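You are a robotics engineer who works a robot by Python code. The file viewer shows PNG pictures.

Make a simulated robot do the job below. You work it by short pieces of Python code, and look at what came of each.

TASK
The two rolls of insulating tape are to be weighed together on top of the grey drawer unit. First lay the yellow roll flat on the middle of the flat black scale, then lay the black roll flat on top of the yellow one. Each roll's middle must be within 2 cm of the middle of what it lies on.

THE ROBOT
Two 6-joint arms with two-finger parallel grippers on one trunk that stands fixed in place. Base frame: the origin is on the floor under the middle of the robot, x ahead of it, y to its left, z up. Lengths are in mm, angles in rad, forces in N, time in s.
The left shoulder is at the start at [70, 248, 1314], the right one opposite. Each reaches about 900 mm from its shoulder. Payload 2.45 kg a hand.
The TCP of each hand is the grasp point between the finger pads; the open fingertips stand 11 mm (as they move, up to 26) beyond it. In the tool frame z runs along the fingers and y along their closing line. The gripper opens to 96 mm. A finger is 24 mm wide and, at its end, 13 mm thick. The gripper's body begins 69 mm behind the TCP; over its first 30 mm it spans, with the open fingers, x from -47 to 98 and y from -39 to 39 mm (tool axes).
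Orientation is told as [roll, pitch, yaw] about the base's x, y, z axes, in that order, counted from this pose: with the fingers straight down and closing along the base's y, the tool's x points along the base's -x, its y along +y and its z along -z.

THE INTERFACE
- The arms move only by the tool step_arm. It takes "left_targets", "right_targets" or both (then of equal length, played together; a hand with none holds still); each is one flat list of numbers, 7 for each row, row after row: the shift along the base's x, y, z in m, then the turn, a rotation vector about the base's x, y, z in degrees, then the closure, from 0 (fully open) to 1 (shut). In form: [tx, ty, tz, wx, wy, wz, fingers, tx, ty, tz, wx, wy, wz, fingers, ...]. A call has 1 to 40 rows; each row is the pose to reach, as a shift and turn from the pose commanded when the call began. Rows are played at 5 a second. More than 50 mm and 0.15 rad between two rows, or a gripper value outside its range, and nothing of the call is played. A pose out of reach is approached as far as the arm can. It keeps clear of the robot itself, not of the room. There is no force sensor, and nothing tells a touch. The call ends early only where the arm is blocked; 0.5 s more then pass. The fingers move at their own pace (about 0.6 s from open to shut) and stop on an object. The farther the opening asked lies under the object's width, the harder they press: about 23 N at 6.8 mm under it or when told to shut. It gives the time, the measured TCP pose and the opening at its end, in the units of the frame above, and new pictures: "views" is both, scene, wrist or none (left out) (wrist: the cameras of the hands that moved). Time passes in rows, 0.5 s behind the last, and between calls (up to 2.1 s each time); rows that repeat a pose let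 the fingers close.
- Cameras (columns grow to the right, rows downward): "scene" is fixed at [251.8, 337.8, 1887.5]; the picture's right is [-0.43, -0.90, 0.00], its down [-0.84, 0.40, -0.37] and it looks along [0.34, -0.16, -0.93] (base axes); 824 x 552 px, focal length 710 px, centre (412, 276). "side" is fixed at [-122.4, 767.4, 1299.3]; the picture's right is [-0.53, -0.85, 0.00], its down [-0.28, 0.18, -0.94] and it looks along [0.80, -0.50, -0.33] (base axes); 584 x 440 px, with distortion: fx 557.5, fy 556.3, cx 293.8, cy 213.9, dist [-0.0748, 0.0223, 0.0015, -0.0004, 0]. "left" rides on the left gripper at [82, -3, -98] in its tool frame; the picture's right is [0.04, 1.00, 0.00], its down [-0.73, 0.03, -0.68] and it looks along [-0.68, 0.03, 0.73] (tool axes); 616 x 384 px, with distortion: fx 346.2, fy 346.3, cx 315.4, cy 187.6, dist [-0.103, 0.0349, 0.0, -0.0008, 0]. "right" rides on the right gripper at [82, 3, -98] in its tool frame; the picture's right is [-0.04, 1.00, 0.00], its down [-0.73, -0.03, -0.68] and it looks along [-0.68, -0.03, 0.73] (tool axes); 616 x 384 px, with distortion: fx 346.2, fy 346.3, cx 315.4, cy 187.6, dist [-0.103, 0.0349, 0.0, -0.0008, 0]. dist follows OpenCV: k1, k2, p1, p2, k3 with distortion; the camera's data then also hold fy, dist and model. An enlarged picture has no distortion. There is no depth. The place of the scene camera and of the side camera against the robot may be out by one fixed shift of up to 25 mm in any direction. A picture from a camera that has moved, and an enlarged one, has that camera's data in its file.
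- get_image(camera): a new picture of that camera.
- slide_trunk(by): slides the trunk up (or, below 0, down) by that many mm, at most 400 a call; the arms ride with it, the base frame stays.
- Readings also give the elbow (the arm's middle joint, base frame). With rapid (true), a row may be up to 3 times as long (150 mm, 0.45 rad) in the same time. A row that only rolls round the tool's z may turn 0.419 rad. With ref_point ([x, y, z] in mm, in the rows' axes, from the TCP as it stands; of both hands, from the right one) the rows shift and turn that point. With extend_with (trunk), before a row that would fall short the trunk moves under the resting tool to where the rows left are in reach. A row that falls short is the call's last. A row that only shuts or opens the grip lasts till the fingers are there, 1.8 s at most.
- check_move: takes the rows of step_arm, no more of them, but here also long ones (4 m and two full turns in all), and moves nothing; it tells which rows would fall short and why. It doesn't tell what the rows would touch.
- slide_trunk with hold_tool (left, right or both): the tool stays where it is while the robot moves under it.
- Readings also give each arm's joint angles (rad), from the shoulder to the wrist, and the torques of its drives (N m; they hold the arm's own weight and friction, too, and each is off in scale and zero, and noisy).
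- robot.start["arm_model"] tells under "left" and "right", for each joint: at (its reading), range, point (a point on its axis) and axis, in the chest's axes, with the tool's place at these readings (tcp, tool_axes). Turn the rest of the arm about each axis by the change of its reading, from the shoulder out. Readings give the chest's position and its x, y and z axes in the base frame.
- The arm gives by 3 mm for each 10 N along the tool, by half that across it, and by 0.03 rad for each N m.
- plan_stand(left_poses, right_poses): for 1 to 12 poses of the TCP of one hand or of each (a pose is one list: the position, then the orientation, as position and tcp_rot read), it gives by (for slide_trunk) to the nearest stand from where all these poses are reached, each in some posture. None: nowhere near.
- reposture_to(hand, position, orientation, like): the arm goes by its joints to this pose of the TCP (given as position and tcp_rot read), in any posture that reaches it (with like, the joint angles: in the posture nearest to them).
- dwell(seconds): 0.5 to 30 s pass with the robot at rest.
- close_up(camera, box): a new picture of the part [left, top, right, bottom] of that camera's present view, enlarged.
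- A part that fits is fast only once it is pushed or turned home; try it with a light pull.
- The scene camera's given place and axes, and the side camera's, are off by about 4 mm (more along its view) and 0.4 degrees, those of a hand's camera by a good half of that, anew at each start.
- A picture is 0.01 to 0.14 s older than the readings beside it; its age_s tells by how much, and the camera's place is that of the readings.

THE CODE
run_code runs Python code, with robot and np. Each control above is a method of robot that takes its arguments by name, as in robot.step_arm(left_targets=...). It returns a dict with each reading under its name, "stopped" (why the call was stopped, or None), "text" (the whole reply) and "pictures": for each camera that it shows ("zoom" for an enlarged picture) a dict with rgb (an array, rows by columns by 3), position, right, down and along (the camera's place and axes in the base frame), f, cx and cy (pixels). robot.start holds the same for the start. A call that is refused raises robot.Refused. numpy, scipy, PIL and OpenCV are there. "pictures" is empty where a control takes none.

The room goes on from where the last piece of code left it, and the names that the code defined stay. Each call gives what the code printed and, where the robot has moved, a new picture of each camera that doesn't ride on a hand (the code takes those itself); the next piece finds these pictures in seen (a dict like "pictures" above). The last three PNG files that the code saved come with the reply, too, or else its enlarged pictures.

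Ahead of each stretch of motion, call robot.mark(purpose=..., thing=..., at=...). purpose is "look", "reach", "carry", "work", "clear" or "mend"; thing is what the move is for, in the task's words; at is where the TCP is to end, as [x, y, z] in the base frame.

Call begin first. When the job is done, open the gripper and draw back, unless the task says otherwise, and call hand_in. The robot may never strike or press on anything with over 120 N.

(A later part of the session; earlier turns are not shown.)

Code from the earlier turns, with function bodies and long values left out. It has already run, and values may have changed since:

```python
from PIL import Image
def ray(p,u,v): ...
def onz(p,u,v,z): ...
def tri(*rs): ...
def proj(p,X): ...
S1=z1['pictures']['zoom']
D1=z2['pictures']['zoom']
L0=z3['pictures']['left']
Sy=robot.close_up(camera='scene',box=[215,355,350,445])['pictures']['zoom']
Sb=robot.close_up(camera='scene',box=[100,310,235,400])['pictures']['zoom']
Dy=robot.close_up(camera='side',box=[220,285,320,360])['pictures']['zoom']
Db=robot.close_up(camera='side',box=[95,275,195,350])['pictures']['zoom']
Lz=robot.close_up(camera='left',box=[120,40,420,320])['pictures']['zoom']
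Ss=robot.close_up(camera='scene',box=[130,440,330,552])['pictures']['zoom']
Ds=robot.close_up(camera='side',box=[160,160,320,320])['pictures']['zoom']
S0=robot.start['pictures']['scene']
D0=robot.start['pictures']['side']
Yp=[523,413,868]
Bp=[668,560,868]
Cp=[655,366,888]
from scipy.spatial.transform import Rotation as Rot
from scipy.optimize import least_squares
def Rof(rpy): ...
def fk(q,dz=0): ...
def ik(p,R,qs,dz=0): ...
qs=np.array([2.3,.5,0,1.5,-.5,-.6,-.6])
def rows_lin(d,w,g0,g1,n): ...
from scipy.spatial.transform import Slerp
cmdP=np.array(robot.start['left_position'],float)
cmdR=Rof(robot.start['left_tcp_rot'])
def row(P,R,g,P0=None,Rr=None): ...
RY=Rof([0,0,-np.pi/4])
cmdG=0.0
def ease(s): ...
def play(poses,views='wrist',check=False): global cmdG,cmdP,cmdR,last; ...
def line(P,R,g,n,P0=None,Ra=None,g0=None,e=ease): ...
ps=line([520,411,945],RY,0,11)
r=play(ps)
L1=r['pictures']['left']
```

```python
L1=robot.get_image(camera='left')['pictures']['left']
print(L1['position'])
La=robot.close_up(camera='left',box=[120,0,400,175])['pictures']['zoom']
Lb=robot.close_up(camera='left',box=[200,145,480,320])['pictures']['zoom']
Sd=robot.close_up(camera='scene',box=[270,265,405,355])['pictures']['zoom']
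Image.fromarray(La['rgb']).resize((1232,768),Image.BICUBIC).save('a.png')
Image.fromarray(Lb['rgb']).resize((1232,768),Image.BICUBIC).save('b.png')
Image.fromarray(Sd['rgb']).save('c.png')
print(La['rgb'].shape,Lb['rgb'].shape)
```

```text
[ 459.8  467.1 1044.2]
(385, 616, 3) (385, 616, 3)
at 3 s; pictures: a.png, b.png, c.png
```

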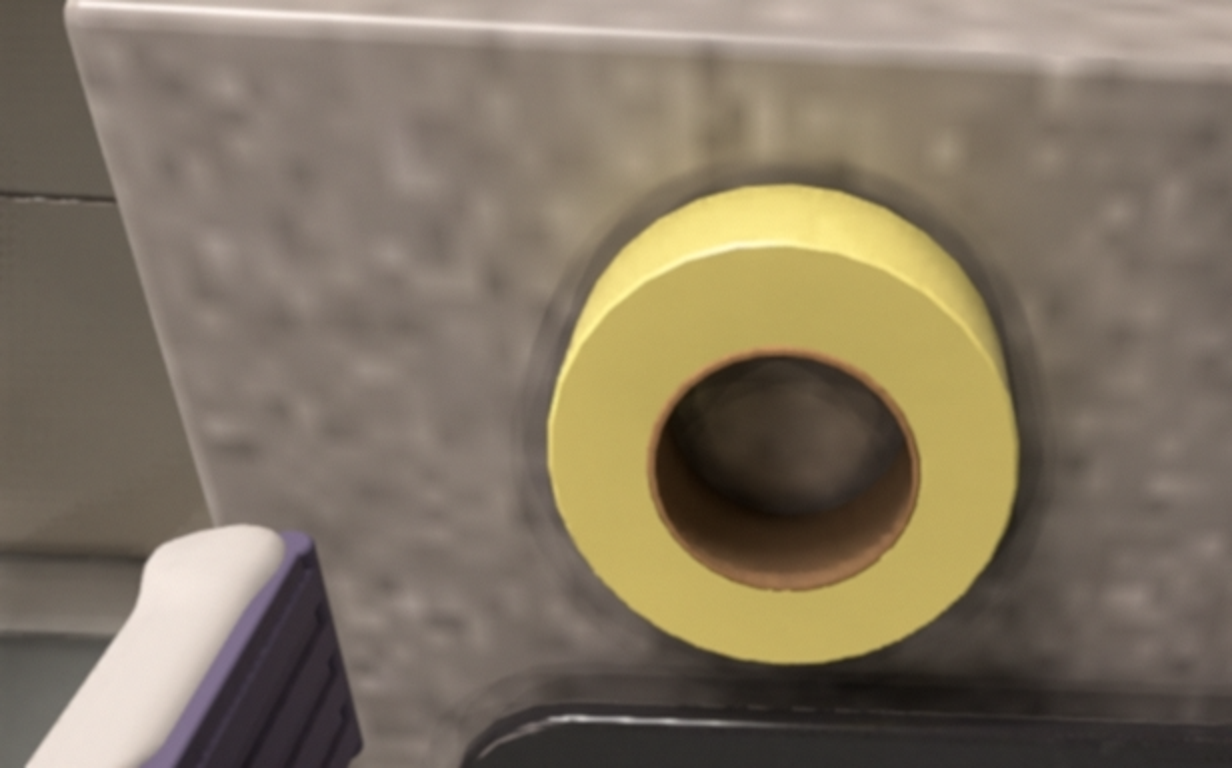

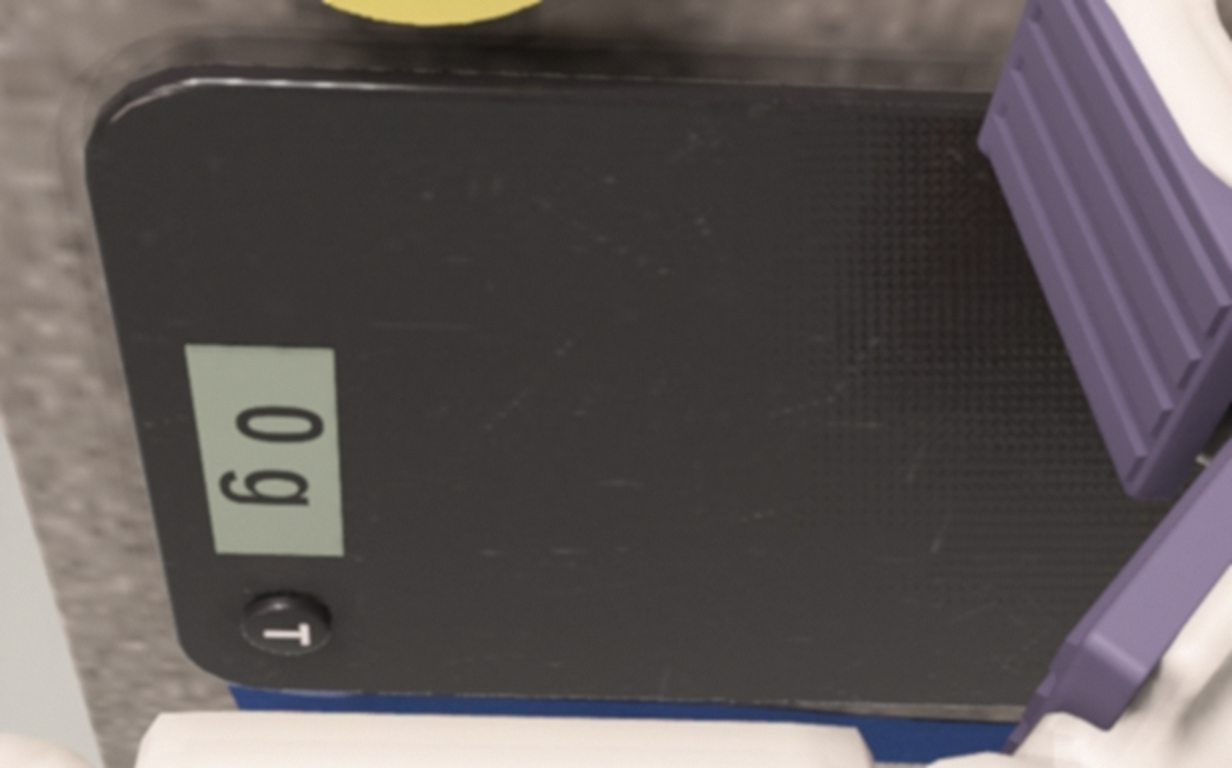

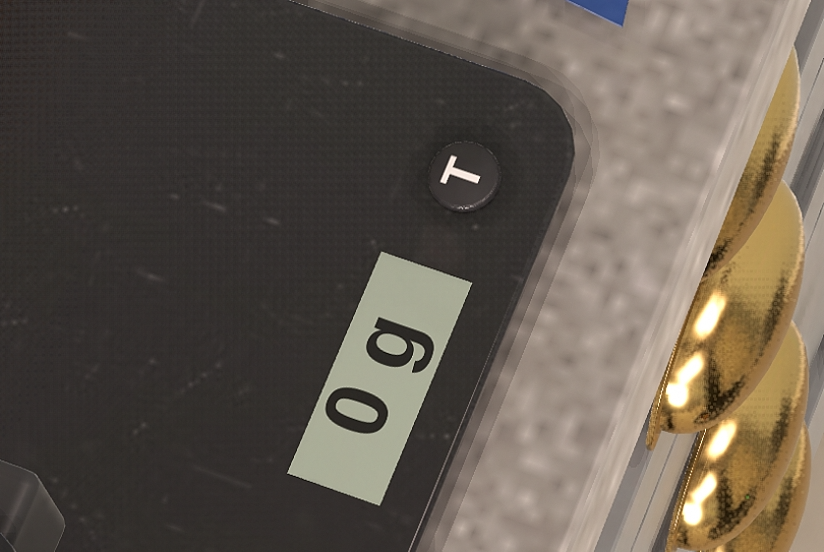

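```python
Dg=robot.close_up(camera='side',box=[170,215,340,345])['pictures']['zoom']
Image.fromarray(Dg['rgb']).resize((Dg['rgb'].shape[1]*2,Dg['rgb'].shape[0]*2),Image.BICUBIC).save('a.png')
print(Dg['rgb'].shape)
pose0=(np.array(robot.start['left_position']),Rof(robot.start['left_tcp_rot']))
pose1=(np.array(r['left_position']),Rof(r['left_tcp_rot']))
```

```text
(443, 584, 3)
at 3 s; pictures: a.png
```

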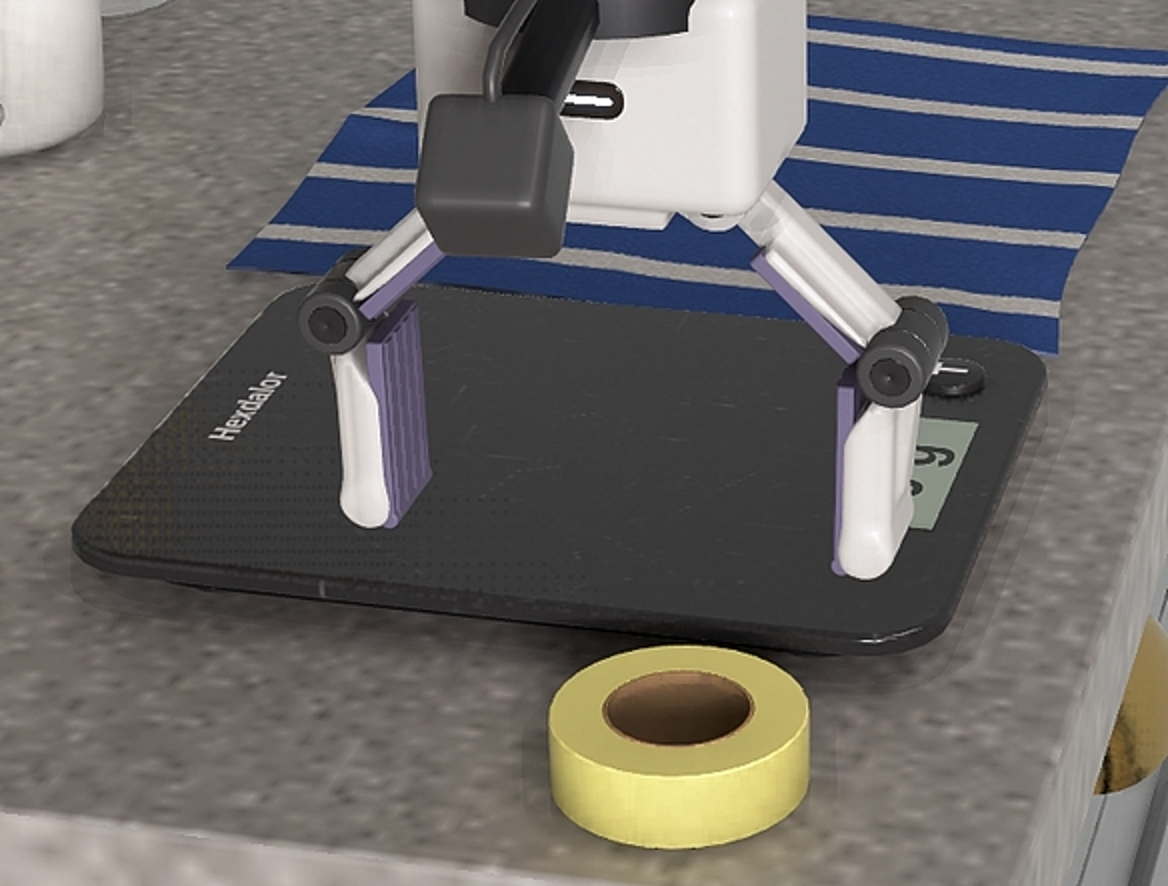

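```python
h=lambda u,v:(u/2-.25,v/2-.25)
views={'S0':(S0,'scene'),'S1':(S1,'scene'),'Sy':(Sy,'scene'),'Sb':(Sb,'scene'),'Ss':(Ss,'scene'),'Sd':(Sd,'scene'),
 'D0':(D0,'side'),'D1':(D1,'side'),'Dy':(Dy,'side'),'Db':(Db,'side'),'Ds':(Ds,'side'),'Dg':(Dg,'side'),
 'L0':(L0,'h0'),'Lz':(Lz,'h0'),'L1':(L1,'h1'),'La':(La,'h1'),'Lb':(Lb,'h1')}
poses={'h0':pose0,'h1':pose1}
obs={'d1':[('Lb',h(186,345)),('Sd',(381,505)),('D1',(478,191)),('Dg',h(935,529))],
 'd2':[('Lb',h(333,349)),('Sd',(287,473)),('D1',(444,187))],
 'd3':[('Lb',h(343,556)),('Sd',(381,252)),('D1',(461,150))],
 'd4':[('Lb',h(217,552)),('Sd',(472,283)),('D1',(494,153)),('Dg',h(978,422))],
 'T':[('Lb',h(305,634)),('Sd',(447,170))],
 'corner':[('La',h(76,12)),('Ss',(814,145)),('Dy',(559,402)),('Lz',(157,21))],
 'logo':[('Lz',(260,325)),('S1',(347.5,173)),('Dg',h(248,405))],
 'corner2':[('S0',(457,114)),('D0',(362,214))],
 'cloth':[('S0',(229,215.5)),('Dg',h(226,268))],
 'cloth2':[('Sd',(622,26)),('Dg',h(1057,353))],
 'Bc':[('Lz',(390,297)),('Sb',(318,263)),('Db',(282,180.5))]}
# tool points: (name,sign,view,pose,uv)
tobs=[('k',-1,'L1','h1',h(184,411)),('k',1,'L1','h1',h(1058,440)),('k',1,'Ds','h0',(142,283)),('k',-1,'Ds','h0',(417,213)),('k',1,'Dg','h1',h(327,324)),('k',-1,'Dg','h1',h(889,378))]
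# circle points on yellow: (view,uv,which radius,top/bottom)
cobs=[('La',h(*q),'o','t') for q in [(548,445),(780,244),(1018,462),(790,664),(600,578),(960,590),(640,285),(930,305)]]+\
 [('La',h(*q),'i','t') for q in [(648,465),(783,348),(921,470),(787,591)]]+[('La',h(*q),'o','b') for q in [(785,183),(680,208),(890,212)]]+\
 [('Sy',q,'o','t') for q in [(288,285),(535,265),(417,153),(400,396)]]+[('Sy',q,'i','t') for q in [(338,278),(484,268),(414,202),(408,345)]]+[('Sy',q,'o','b') for q in [(415,412),(500,372)]]+\
 [('Dg',h(*q),'o','t') for q in [(549,714),(810,712),(680,645),(678,776)]]+[('Dg',h(*q),'o','b') for q in [(678,849)]]+\
 [('Dy',q,'o','b') for q in [(286,323)]]+[('Lz',q,'o','t') for q in [(238,172),(215,201)]]
names=list(obs)
def cam(x,vn):
    p,c=views[vn];p=dict(p)
    if c in('scene','side'):
        o=3 if c=='scene' else 9
        dp=x[0:3]+x[o:o+3];dR=Rot.from_rotvec(x[o+3:o+6]).as_matrix()
    else:
        Rt=poses[c][1];o=21+6*list(poses).index(c)
        dp=Rt@x[15:18]+x[o:o+3];dR=Rot.from_rotvec(Rt@x[18:21]+x[o+3:o+6]).as_matrix()
    p['position']=p['position']+dp
    for k in('right','down','along'):p[k]=dR@p[k]
    return p
def solve(x0=None):
    global NC
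    NC=21+6*len(poses)
    sig=np.r_[[14]*3,[2.5]*3,[.005]*3,[2.5]*3,[.005]*3,[1.5]*3,[.003]*3,([.6]*3+[.002]*3)*len(poses)]
    names=list(obs)
    P0=[tri(*[ray(views[v][0],*uv) for v,uv in obs[n]])[0] for n in names]
    xi=np.r_[np.zeros(NC),np.ravel(P0),[15,60,-35],[520,411,875,28.5,16,19]]
    def res(x):
        C={v:cam(x,v) for v in views}
        out=list(x[:NC]/sig)
        for i,n in enumerate(names):
            X=x[NC+3*i:NC+3*i+3]
            for v,uv in obs[n]:
                p=C[v];base={'scene':710,'side':557}.get(views[v][1],346)
                s=max(1,.5*p['f']/base)*(2 if n in('corner','corner2','logo','cloth') else 1)
                out+=list((proj(p,X)[0]-uv)/s)
        k=x[-9:-6]
        for _,sg,v,pn,uv in tobs:
            o=21+6*list(poses).index(pn)
            X=poses[pn][0]+x[o:o+3]+poses[pn][1]@(k*[1,sg,1])
            out+=list((proj(C[v],X)[0]-uv)/1.5)
        c=x[-6:]
        for v,uv,w,tb in cobs:
            X=onz(C[v],*uv,c[2]-(c[5] if tb=='b' else 0))
            out.append((np.linalg.norm(X[:2]-c[:2])-(c[3] if w=='o' else c[4]))/(.7))
        return np.array(out)
    s=least_squares(res,xi,x_scale='jac')
    x=s.x;cov=np.linalg.inv(s.jac.T@s.jac);sd=np.sqrt(np.diag(cov))
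    print('cost',s.cost,len(s.fun),'max',np.abs(s.fun).max())
    print('shift',x[:3],'scene',x[3:6],np.degrees(x[6:9]),'side',x[9:12],np.degrees(x[12:15]),'hand',x[15:18],np.degrees(x[18:21]))
    for i,n in enumerate(names):print(n,x[NC+3*i:NC+3*i+3],sd[NC+3*i:NC+3*i+3])
    print('knuckle',x[-9:-6],'yellow',x[-6:],sd[-6:])
    return x
X=solve()
```

```text
cost 92.07175748020308 142 max 8.338581652511124
shift [-5.65 -6.13  9.98] scene [ 0.62 -1.7  -1.35] [-0.42 -0.06 -0.18] side [-0.8   1.51  1.67] [ 0.23 -0.31 -0.14] hand [-0.68  1.51  0.1 ] [ 0.13  0.08 -0.2 ]
d1 [561.59 303.92 882.21] [1.33 1.34 2.18]
d2 [578.54 321.4  882.52] [1.42 1.31 2.23]
d3 [621.15 278.75 882.87] [1.61 1.51 2.26]
d4 [603.97 261.61 882.81] [1.52 1.55 2.23]
T [632.87 255.35 885.41] [1.66 1.63 2.3 ]
corner [431.44 371.96 856.35] [1.13 1.1  2.34]
logo [716.77 417.31 883.95] [2.93 1.5  3.15]
corner2 [858.93 -53.83 866.38] [7.02 6.06 7.69]
cloth [842.89 369.37 865.66] [5.42 2.61 4.28]
cloth2 [657.87 197.85 866.12] [2.04 1.96 2.75]
Bc [667.53 547.08 881.65] [2.13 1.13 2.54]
knuckle [ 12.01  61.45 -32.39] yellow [520.64 399.37 882.68  28.77  16.98  18.42] [1.16 0.9  2.07 0.24 0.27 0.44]
at 3 s; pictures: none, as the robot has not moved
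```

```python
obs['corner']=[('La',h(76,12)),('Dy',(559,402)),('Lz',(139,42))]
X=solve()
C={v:cam(X,v) for v in views}
zs=X[NC+2]
u=np.array([1,1,0])/2**.5;w=np.array([1,-1,0])/2**.5
def uw(P):return np.array([P@u,P@w])
for nm,pts in [('far',[(415,53),(680,143)]),('front',[(697,180),(610,385)]),('near',[(570,402),(285,300)]),('back',[(269,265),(370,68)])]:
    print(nm,[uw(onz(C['S1'],*q,zs)) for q in pts])
for nm,pts in [('far',[(300,689),(1000,706)]),('front',[(90,190),(178,630)]),('near',[(220,81),(900,100)])]:
    print(nm,[uw(onz(C['Lb'],*h(*q),zs)) for q in pts])
for nm,pts in [('far',[(460,289),(860,322)]),('front',[(1043,400),(950,610)]),('near',[(130,562),(850,636)]),('back',[(85,510),(270,305)])]:
    print(nm,[uw(onz(C['Dg'],*h(*q),zs)) for q in pts])
```

```text
cost 15.74236930142679 140 max 1.8399333304686631
shift [-0.17 -8.26  7.47] scene [ 0.06 -1.24 -1.27] [-0.35  0.11 -0.03] side [-0.06  0.98  1.51] [ 0.14 -0.34 -0.14] hand [-1.33  1.38  0.08] [-0.01 -0.05 -0.15]
d1 [561.87 304.47 884.47] [1.33 1.34 2.18]
d2 [578.62 321.83 884.82] [1.42 1.31 2.22]
d3 [620.97 279.52 885.25] [1.61 1.51 2.26]
d4 [604.   262.47 885.15] [1.52 1.55 2.23]
T [632.64 256.28 887.82] [1.66 1.63 2.29]
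corner [434.19 373.53 864.59] [1.13 1.15 2.37]
logo [715.58 417.46 886.  ] [2.91 1.49 3.12]
corner2 [857.   -49.94 869.54] [6.94 5.98 7.59]
cloth [840.31 369.76 868.44] [5.35 2.59 4.23]
cloth2 [657.54 199.24 868.65] [2.03 1.96 2.73]
Bc [666.06 546.34 884.36] [2.12 1.13 2.53]
knuckle [ 12.16  60.64 -33.62] yellow [521.03 399.21 884.78  28.56  16.85  18.05] [1.16 0.9  2.07 0.24 0.27 0.44]
far [array([796.4 , 298.09]), array([619.59, 298.09])]
front [array([601.13, 279.16]), array([602.57, 144.06])]
near [array([620.43, 126.97]), array([801.54, 126.44])]
back [array([819.99, 142.7 ]), array([818.3 , 279.28])]
far [array([625.73, 294.65]), array([779.31, 295.59])]
front [array([602.03, 147.62]), array([601.92, 271.4 ])]
near [array([623.04, 126.01]), array([717.96, 125.27])]
far [array([771.43, 297.83]), array([656.85, 299.09])]
front [array([599.26, 260.47]), array([600.97, 143.67])]
near [array([797.77, 125.88]), array([621.07, 126.68])]
back [array([819.42, 149.11]), array([819.66, 276.31])]
at 3 s; pictures: none, as the robot has not moved
```

```python
off=np.array(last['left_position'])-cmdP
Yg=np.array([521,399.2,894.])
robot.mark(purpose='reach',thing='yellow roll of insulating tape',at=[float(a) for a in Yg])
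T=Yg-off;P0=cmdP.copy();ps=[]
for sxy,sz,g in [(.3,.12,.04),(.65,.33,.09),(.9,.56,.14),(1,.77,.18),(1,.92,.2),(1,1,.2)]:
    ps.append((P0+(T-P0)*[sxy,sxy,sz],RY,g))
r=play(ps)
L2=r['pictures']['left']
Dg2=robot.close_up(camera='side',box=[200,260,340,365])['pictures']['zoom']
Image.fromarray(L2['rgb']).resize((1232,768),Image.BICUBIC).save('a.png')
Image.fromarray(Dg2['rgb']).resize((1168,886),Image.BICUBIC).save('b.png')
pose2=(np.array(r['left_position']),Rof(r['left_tcp_rot']))
```

```text
stopped None t 4.6 pos [520.9, 397.3, 894.0] cmd [520.5 397.7 891.4] rot [0.005, 0.0, -0.785] w 79.0
q [1.904, 0.396, 0.0, 1.648, -0.52, -0.257, -0.654] tau [19.23, -0.21, 1.14, -0.88, 0.13, -0.34, 0.09] chest [6.4, 1.4, 1312.1]
at 5 s; pictures: scene, side, a.png, b.png
```

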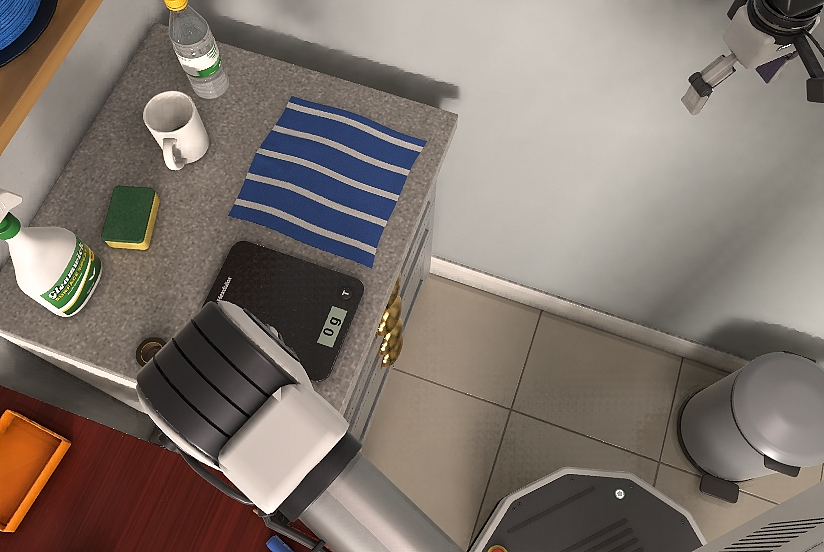

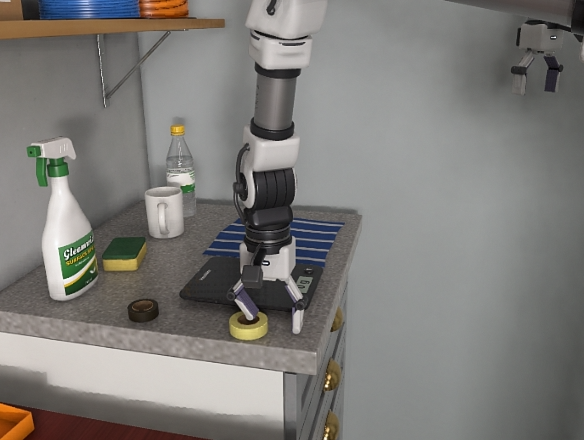

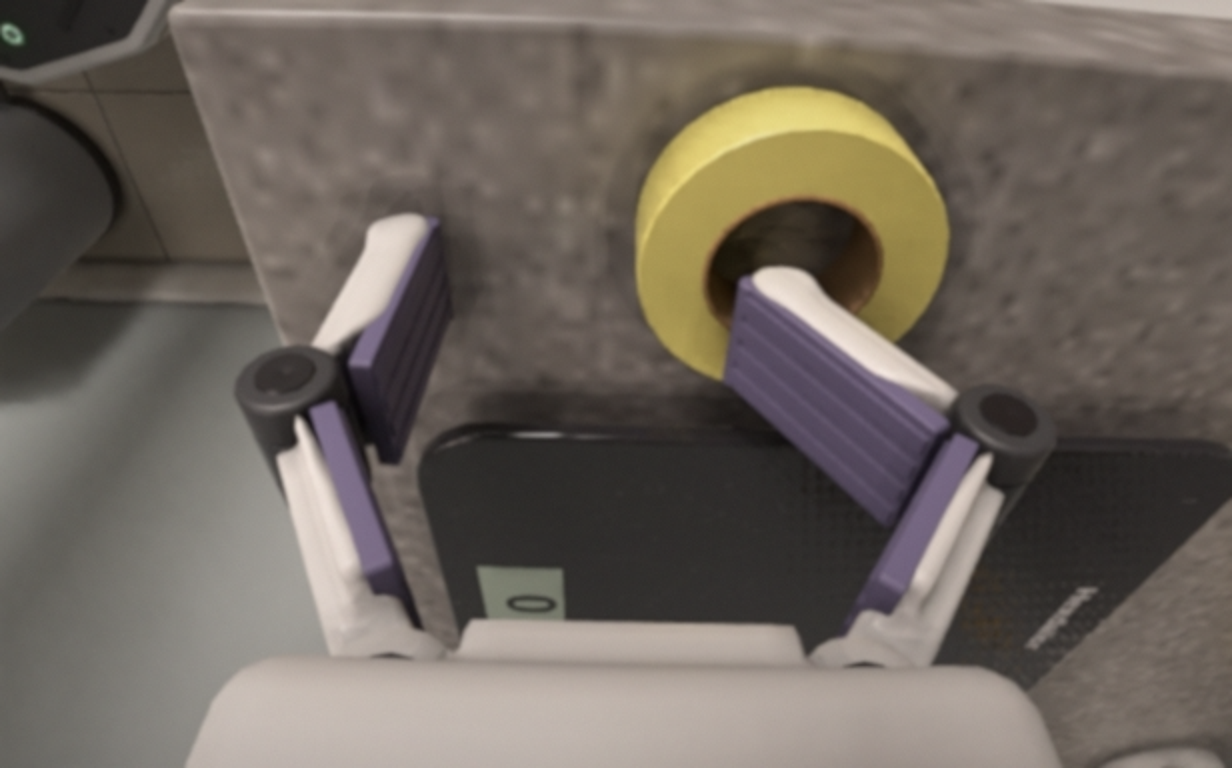

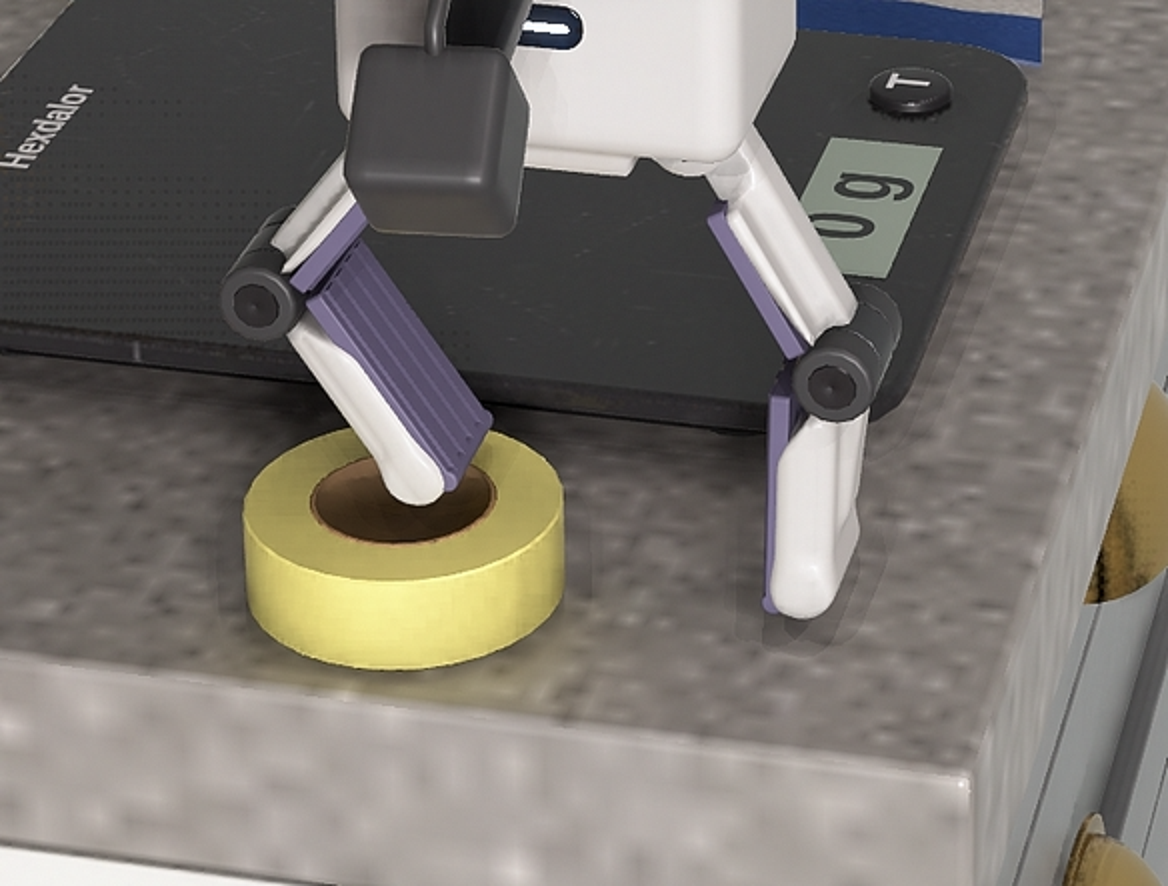

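```python
def addview(n,p,c):
    views[n]=(p,c)
def handcam(p,pose):
    p=dict(p);Rt=pose[1]
    dR=Rot.from_rotvec(Rt@X[18:21]).as_matrix()
    p['position']=p['position']+Rt@X[15:18]
    for k in('right','down','along'):p[k]=dR@p[k]
    return p
def fixcam(p,c):
    views['_t']=(p,c);o=cam(X,'_t');del views['_t'];return o
def circ(P):
    P=np.array(P)[:,:2];A=np.c_[2*P,np.ones(len(P))];s=np.linalg.lstsq(A,(P**2).sum(1),rcond=None)[0]
    return s[:2],np.sqrt(s[2]+s[:2]@s[:2])
c2=handcam(L2,pose2);d2=fixcam(Dg2,'side')
print(circ([onz(c2,*h(*q),884.8) for q in [(638,265),(800,129),(948,240),(720,378),(905,340),(690,170)]]))
print(circ([onz(d2,*h(*q),884.8) for q in [(244,510),(565,497),(400,580),(330,433),(520,440)]]))
print('tip y+',tri(ray(c2,*h(744,279)),ray(d2,*h(451,489))),'tip y-',tri(ray(c2,*h(435,220)),ray(d2,*h(767,611))))
print('kn y+',tri(ray(c2,*h(1008,414)),ray(d2,*h(256,305))),'kn y-',tri(ray(c2,*h(284,376)),ray(d2,*h(832,386))))
print('disp',onz(c2,*h(477,566),885),onz(c2,*h(563,569),885))
print(last['text'])
```

```text
(array([538.82, 426.65]), np.float64(28.916504618054514))
(array([537.97, 425.06]), np.float64(28.705761647321474))
tip y+ (array([530.29, 420.23, 888.74]), [0.5, 0.5]) tip y- (array([489.47, 378.43, 870.68]), [0.1, 0.1])
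kn y+ (array([551.67, 446.55, 924.04]), [0.3, 0.3]) kn y- (array([479.68, 370.81, 918.02]), [0.0, 0.0])
disp [561.58 305.56 885.  ] [579.08 322.6  885.  ]
time_s: 4.6
left_position: [520.9, 397.3, 894.0]
left_tcp_rot: [0.005, 0.0, -0.785]
left_grip_width: 79.0
left_joint angles: [1.904, 0.396, 0.0, 1.648, -0.52, -0.257, -0.654]
left_joint torques: [19.23, -0.21, 1.14, -0.88, 0.13, -0.34, 0.09]
left_elbow: [408.2, 392.3, 1397.3]
right_position: [564.9, -246.5, 1188.6]
right_tcp_rot: [-0.003, 0.004, 0.001]
right_grip_width: 96.1
right_joint angles: [2.508, 0.0, 0.0, 1.726, 0.0, -0.78, 0.002]
right_joint torques: [22.68, 0.68, -0.48, -6.01, -0.15, -0.04, -0.04]
right_elbow: [318.2, -248.5, 1596.0]
left joints allow a turn about the tool's z of: [2.269, -3.665]
trunk travel left (down, up): [-798.0, 42.0]
chest position: [6.4, 1.4, 1312.1]
chest axes: [[1.0, -0.0001, -0.0047], [0.0001, 1.0, -0.0008], [0.0047, 0.0008, 1.0]]
at 5 s; pictures: none, as the robot has not moved
```

```python
robot.mark(purpose='mend',thing='yellow roll of insulating tape',at=[521.,398.,928.])
P0=cmdP.copy()
ps=[(P0+[0,0,dz],RY,g) for dz,g in [(7,.2),(18,.2),(28,.1),(34,0.05)]]
r=play(ps)
L3=r['pictures']['left'];pose3=(np.array(r['left_position']),Rof(r['left_tcp_rot']))
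Dg3=robot.close_up(camera='side',box=[200,260,340,365])['pictures']['zoom']
Image.fromarray(L3['rgb']).resize((1232,768),Image.BICUBIC).save('a.png')
Image.fromarray(Dg3['rgb']).resize((1168,886),Image.BICUBIC).save('b.png')
```

```text
stopped None t 6.6 pos [517.4, 398.0, 926.2] cmd [520.5 397.7 925.4] rot [-0.003, 0.001, -0.782] w 90.9
q [1.997, 0.424, 0.0, 1.712, -0.6, -0.3, -0.595] tau [22.27, -2.37, 1.24, -3.49, 0.1, 0.04, 0.07] chest [5.2, 0.9, 1311.7]
at 7 s; pictures: scene, side, a.png, b.png
```

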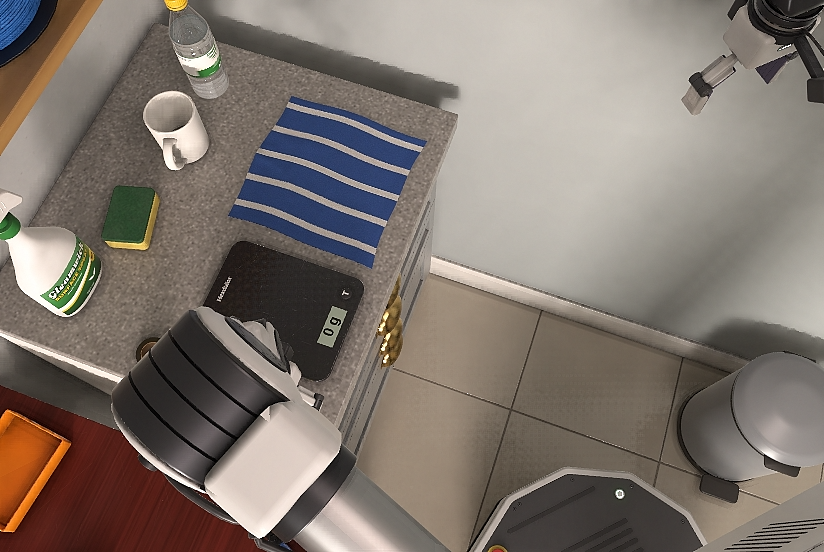

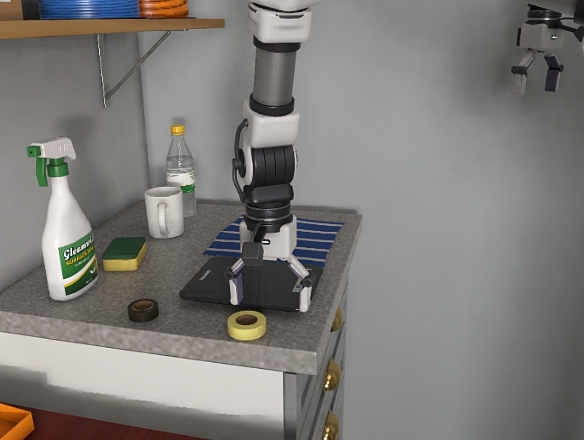

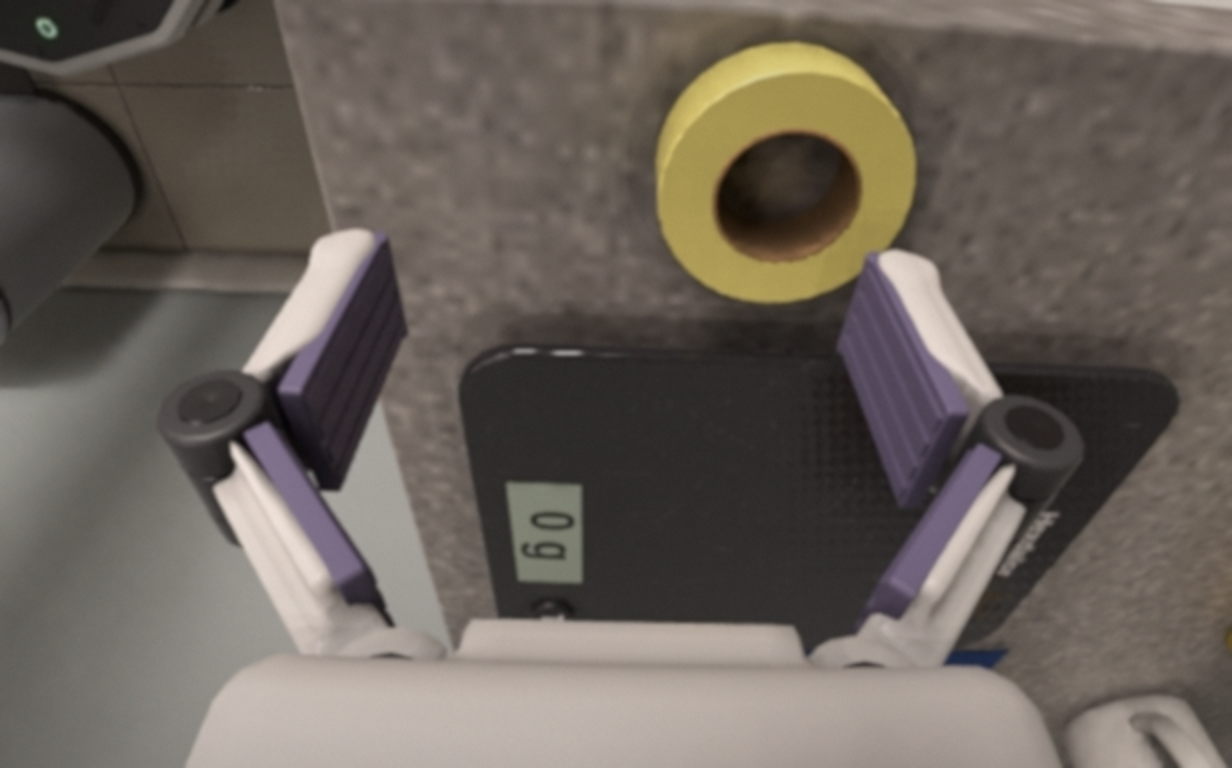

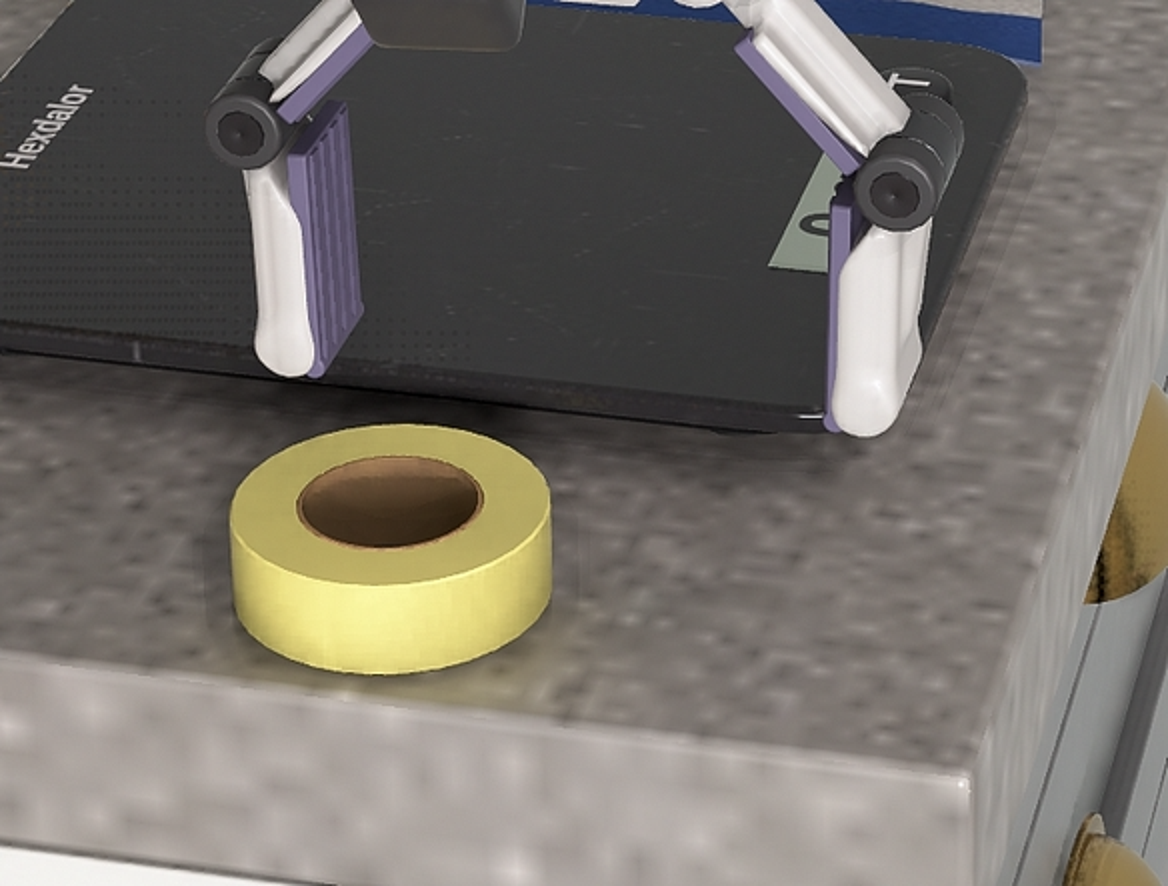

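```python
c3=handcam(L3,pose3);d3=fixcam(Dg3,'side')
a=circ([onz(c3,*h(*q),884.8) for q in [(657,195),(795,72),(916,175),(780,303),(700,106),(850,283)]])
b=circ([onz(d3,*h(*q),884.8) for q in [(230,515),(551,500),(385,585),(392,424)]])
print(a,b)
print('tip y+',tri(ray(c3,*h(873,255)),ray(d3,*h(317,376))),'tip y-',tri(ray(c3,*h(384,236)),ray(d3,*h(831,430))))
Yc=.7*a[0]+.3*b[0]
Yg=np.r_[Yc,895.]
off=np.array([-1.0,0.3,2.0])
robot.mark(purpose='mend',thing='yellow roll of insulating tape',at=[float(a) for a in Yg])
T=Yg-off;P0=cmdP.copy();ps=[]
for sxy,sz in [(.25,0),(.62,.03),(.9,.15),(1,.4),(1,.7),(1,.92),(1,1)]:
    ps.append((P0+(T-P0)*[sxy,sxy,sz],RY,cmdG))
r=play(ps)
L4=r['pictures']['left'];pose4=(np.array(r['left_position']),Rof(r['left_tcp_rot']))
Dg4=robot.close_up(camera='side',box=[180,260,320,365])['pictures']['zoom']
Image.fromarray(L4['rgb']).resize((1232,768),Image.BICUBIC).save('a.png')
Image.fromarray(Dg4['rgb']).resize((1168,886),Image.BICUBIC).save('b.png')
```

```text
(array([537.34, 428.32]), np.float64(29.234419676871656)) (array([538.01, 427.92]), np.float64(28.75494829179065))
tip y+ (array([543.51, 439.19, 911.2 ]), [0.3, 0.3]) tip y- (array([476.92, 372.7 , 911.34]), [0.1, 0.1])
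stopped None t 8.4 pos [536.2, 426.8, 894.7] cmd [538.54 427.9  893.  ] rot [-0.003, 0.001, -0.782] w 90.9
q [1.888, 0.447, 0.0, 1.546, -0.408, -0.339, -0.824] tau [23.04, -1.13, 1.16, -3.28, -0.05, 0.2, 0.09] chest [5.5, 1.1, 1311.7]
at 8 s; pictures: scene, side, a.png, b.png
```

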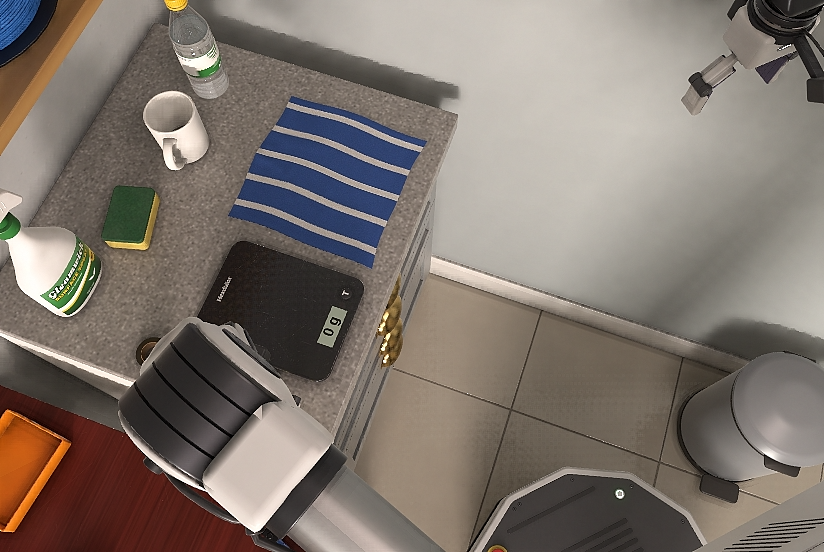

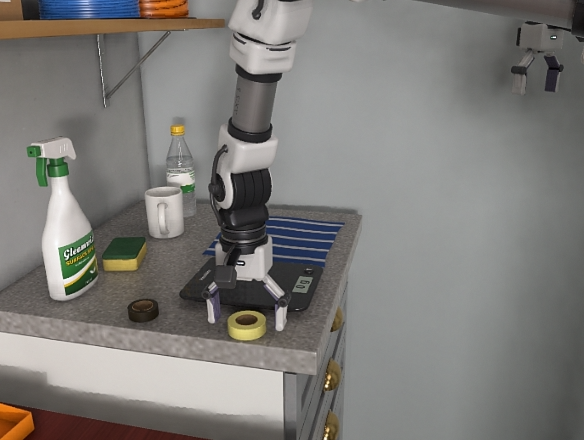

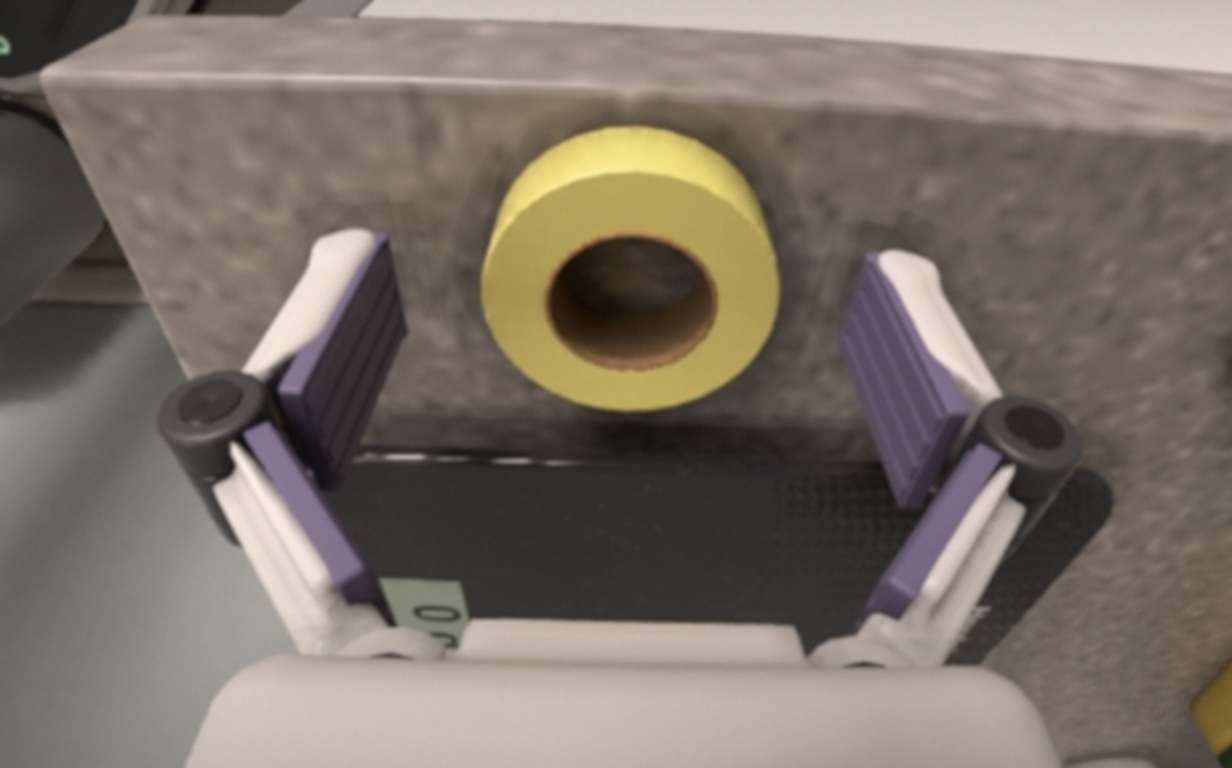

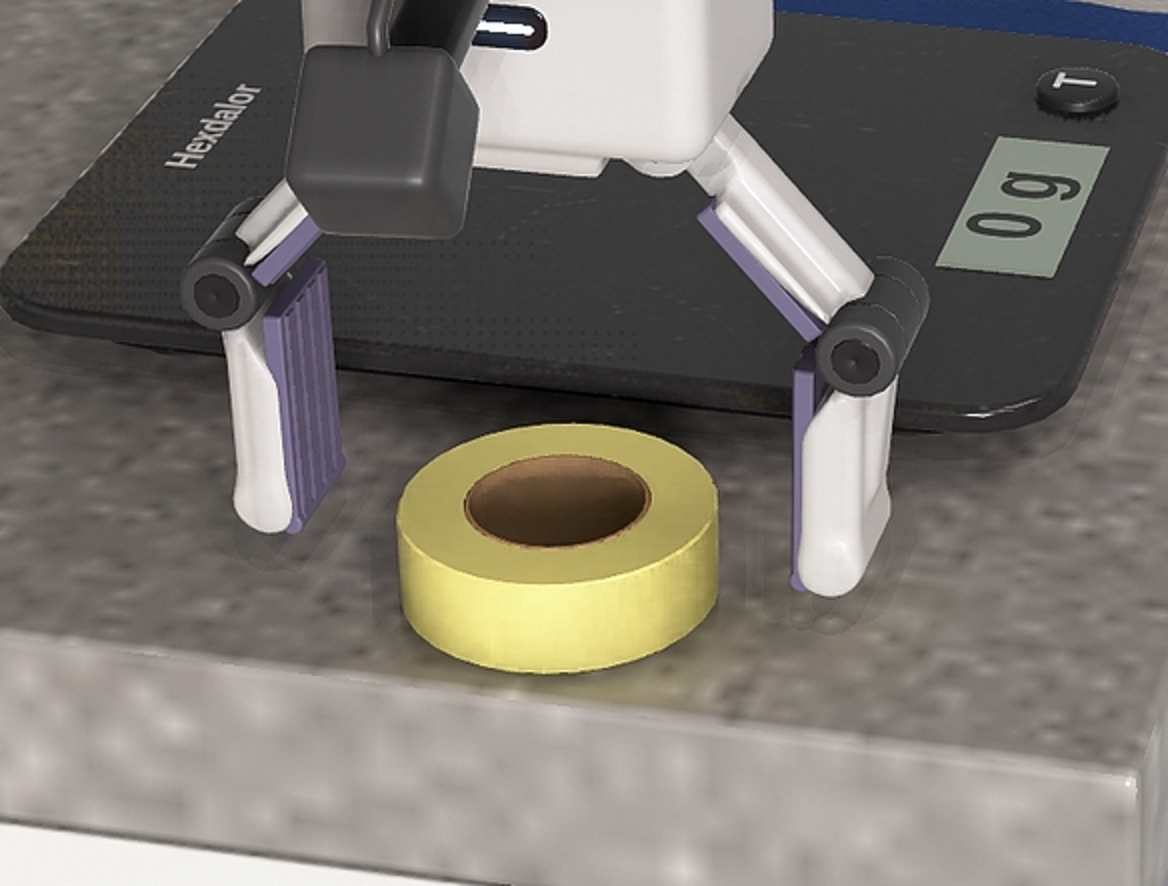

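```python
robot.mark(purpose='reach',thing='yellow roll of insulating tape',at=[float(a) for a in Yg])
r=play([(cmdP.copy(),RY,.5)])
L5=r['pictures']['left'];pose5=(np.array(r['left_position']),Rof(r['left_tcp_rot']))
Dg5=robot.close_up(camera='side',box=[180,260,320,365])['pictures']['zoom']
Image.fromarray(L5['rgb']).resize((1232,768),Image.BICUBIC).save('a.png')
Image.fromarray(Dg5['rgb']).resize((1168,886),Image.BICUBIC).save('b.png')
```

```text
stopped None t 9.2 pos [534.5, 427.8, 894.9] cmd [538.54 427.9  893.  ] rot [-0.006, 0.002, -0.784] w 58.0
q [1.888, 0.447, 0.0, 1.545, -0.405, -0.342, -0.827] tau [22.29, -0.96, 1.49, -3.06, 0.07, 0.18, 0.03] chest [5.0, 0.8, 1311.8]
at 9 s; pictures: scene, side, a.png, b.png
```

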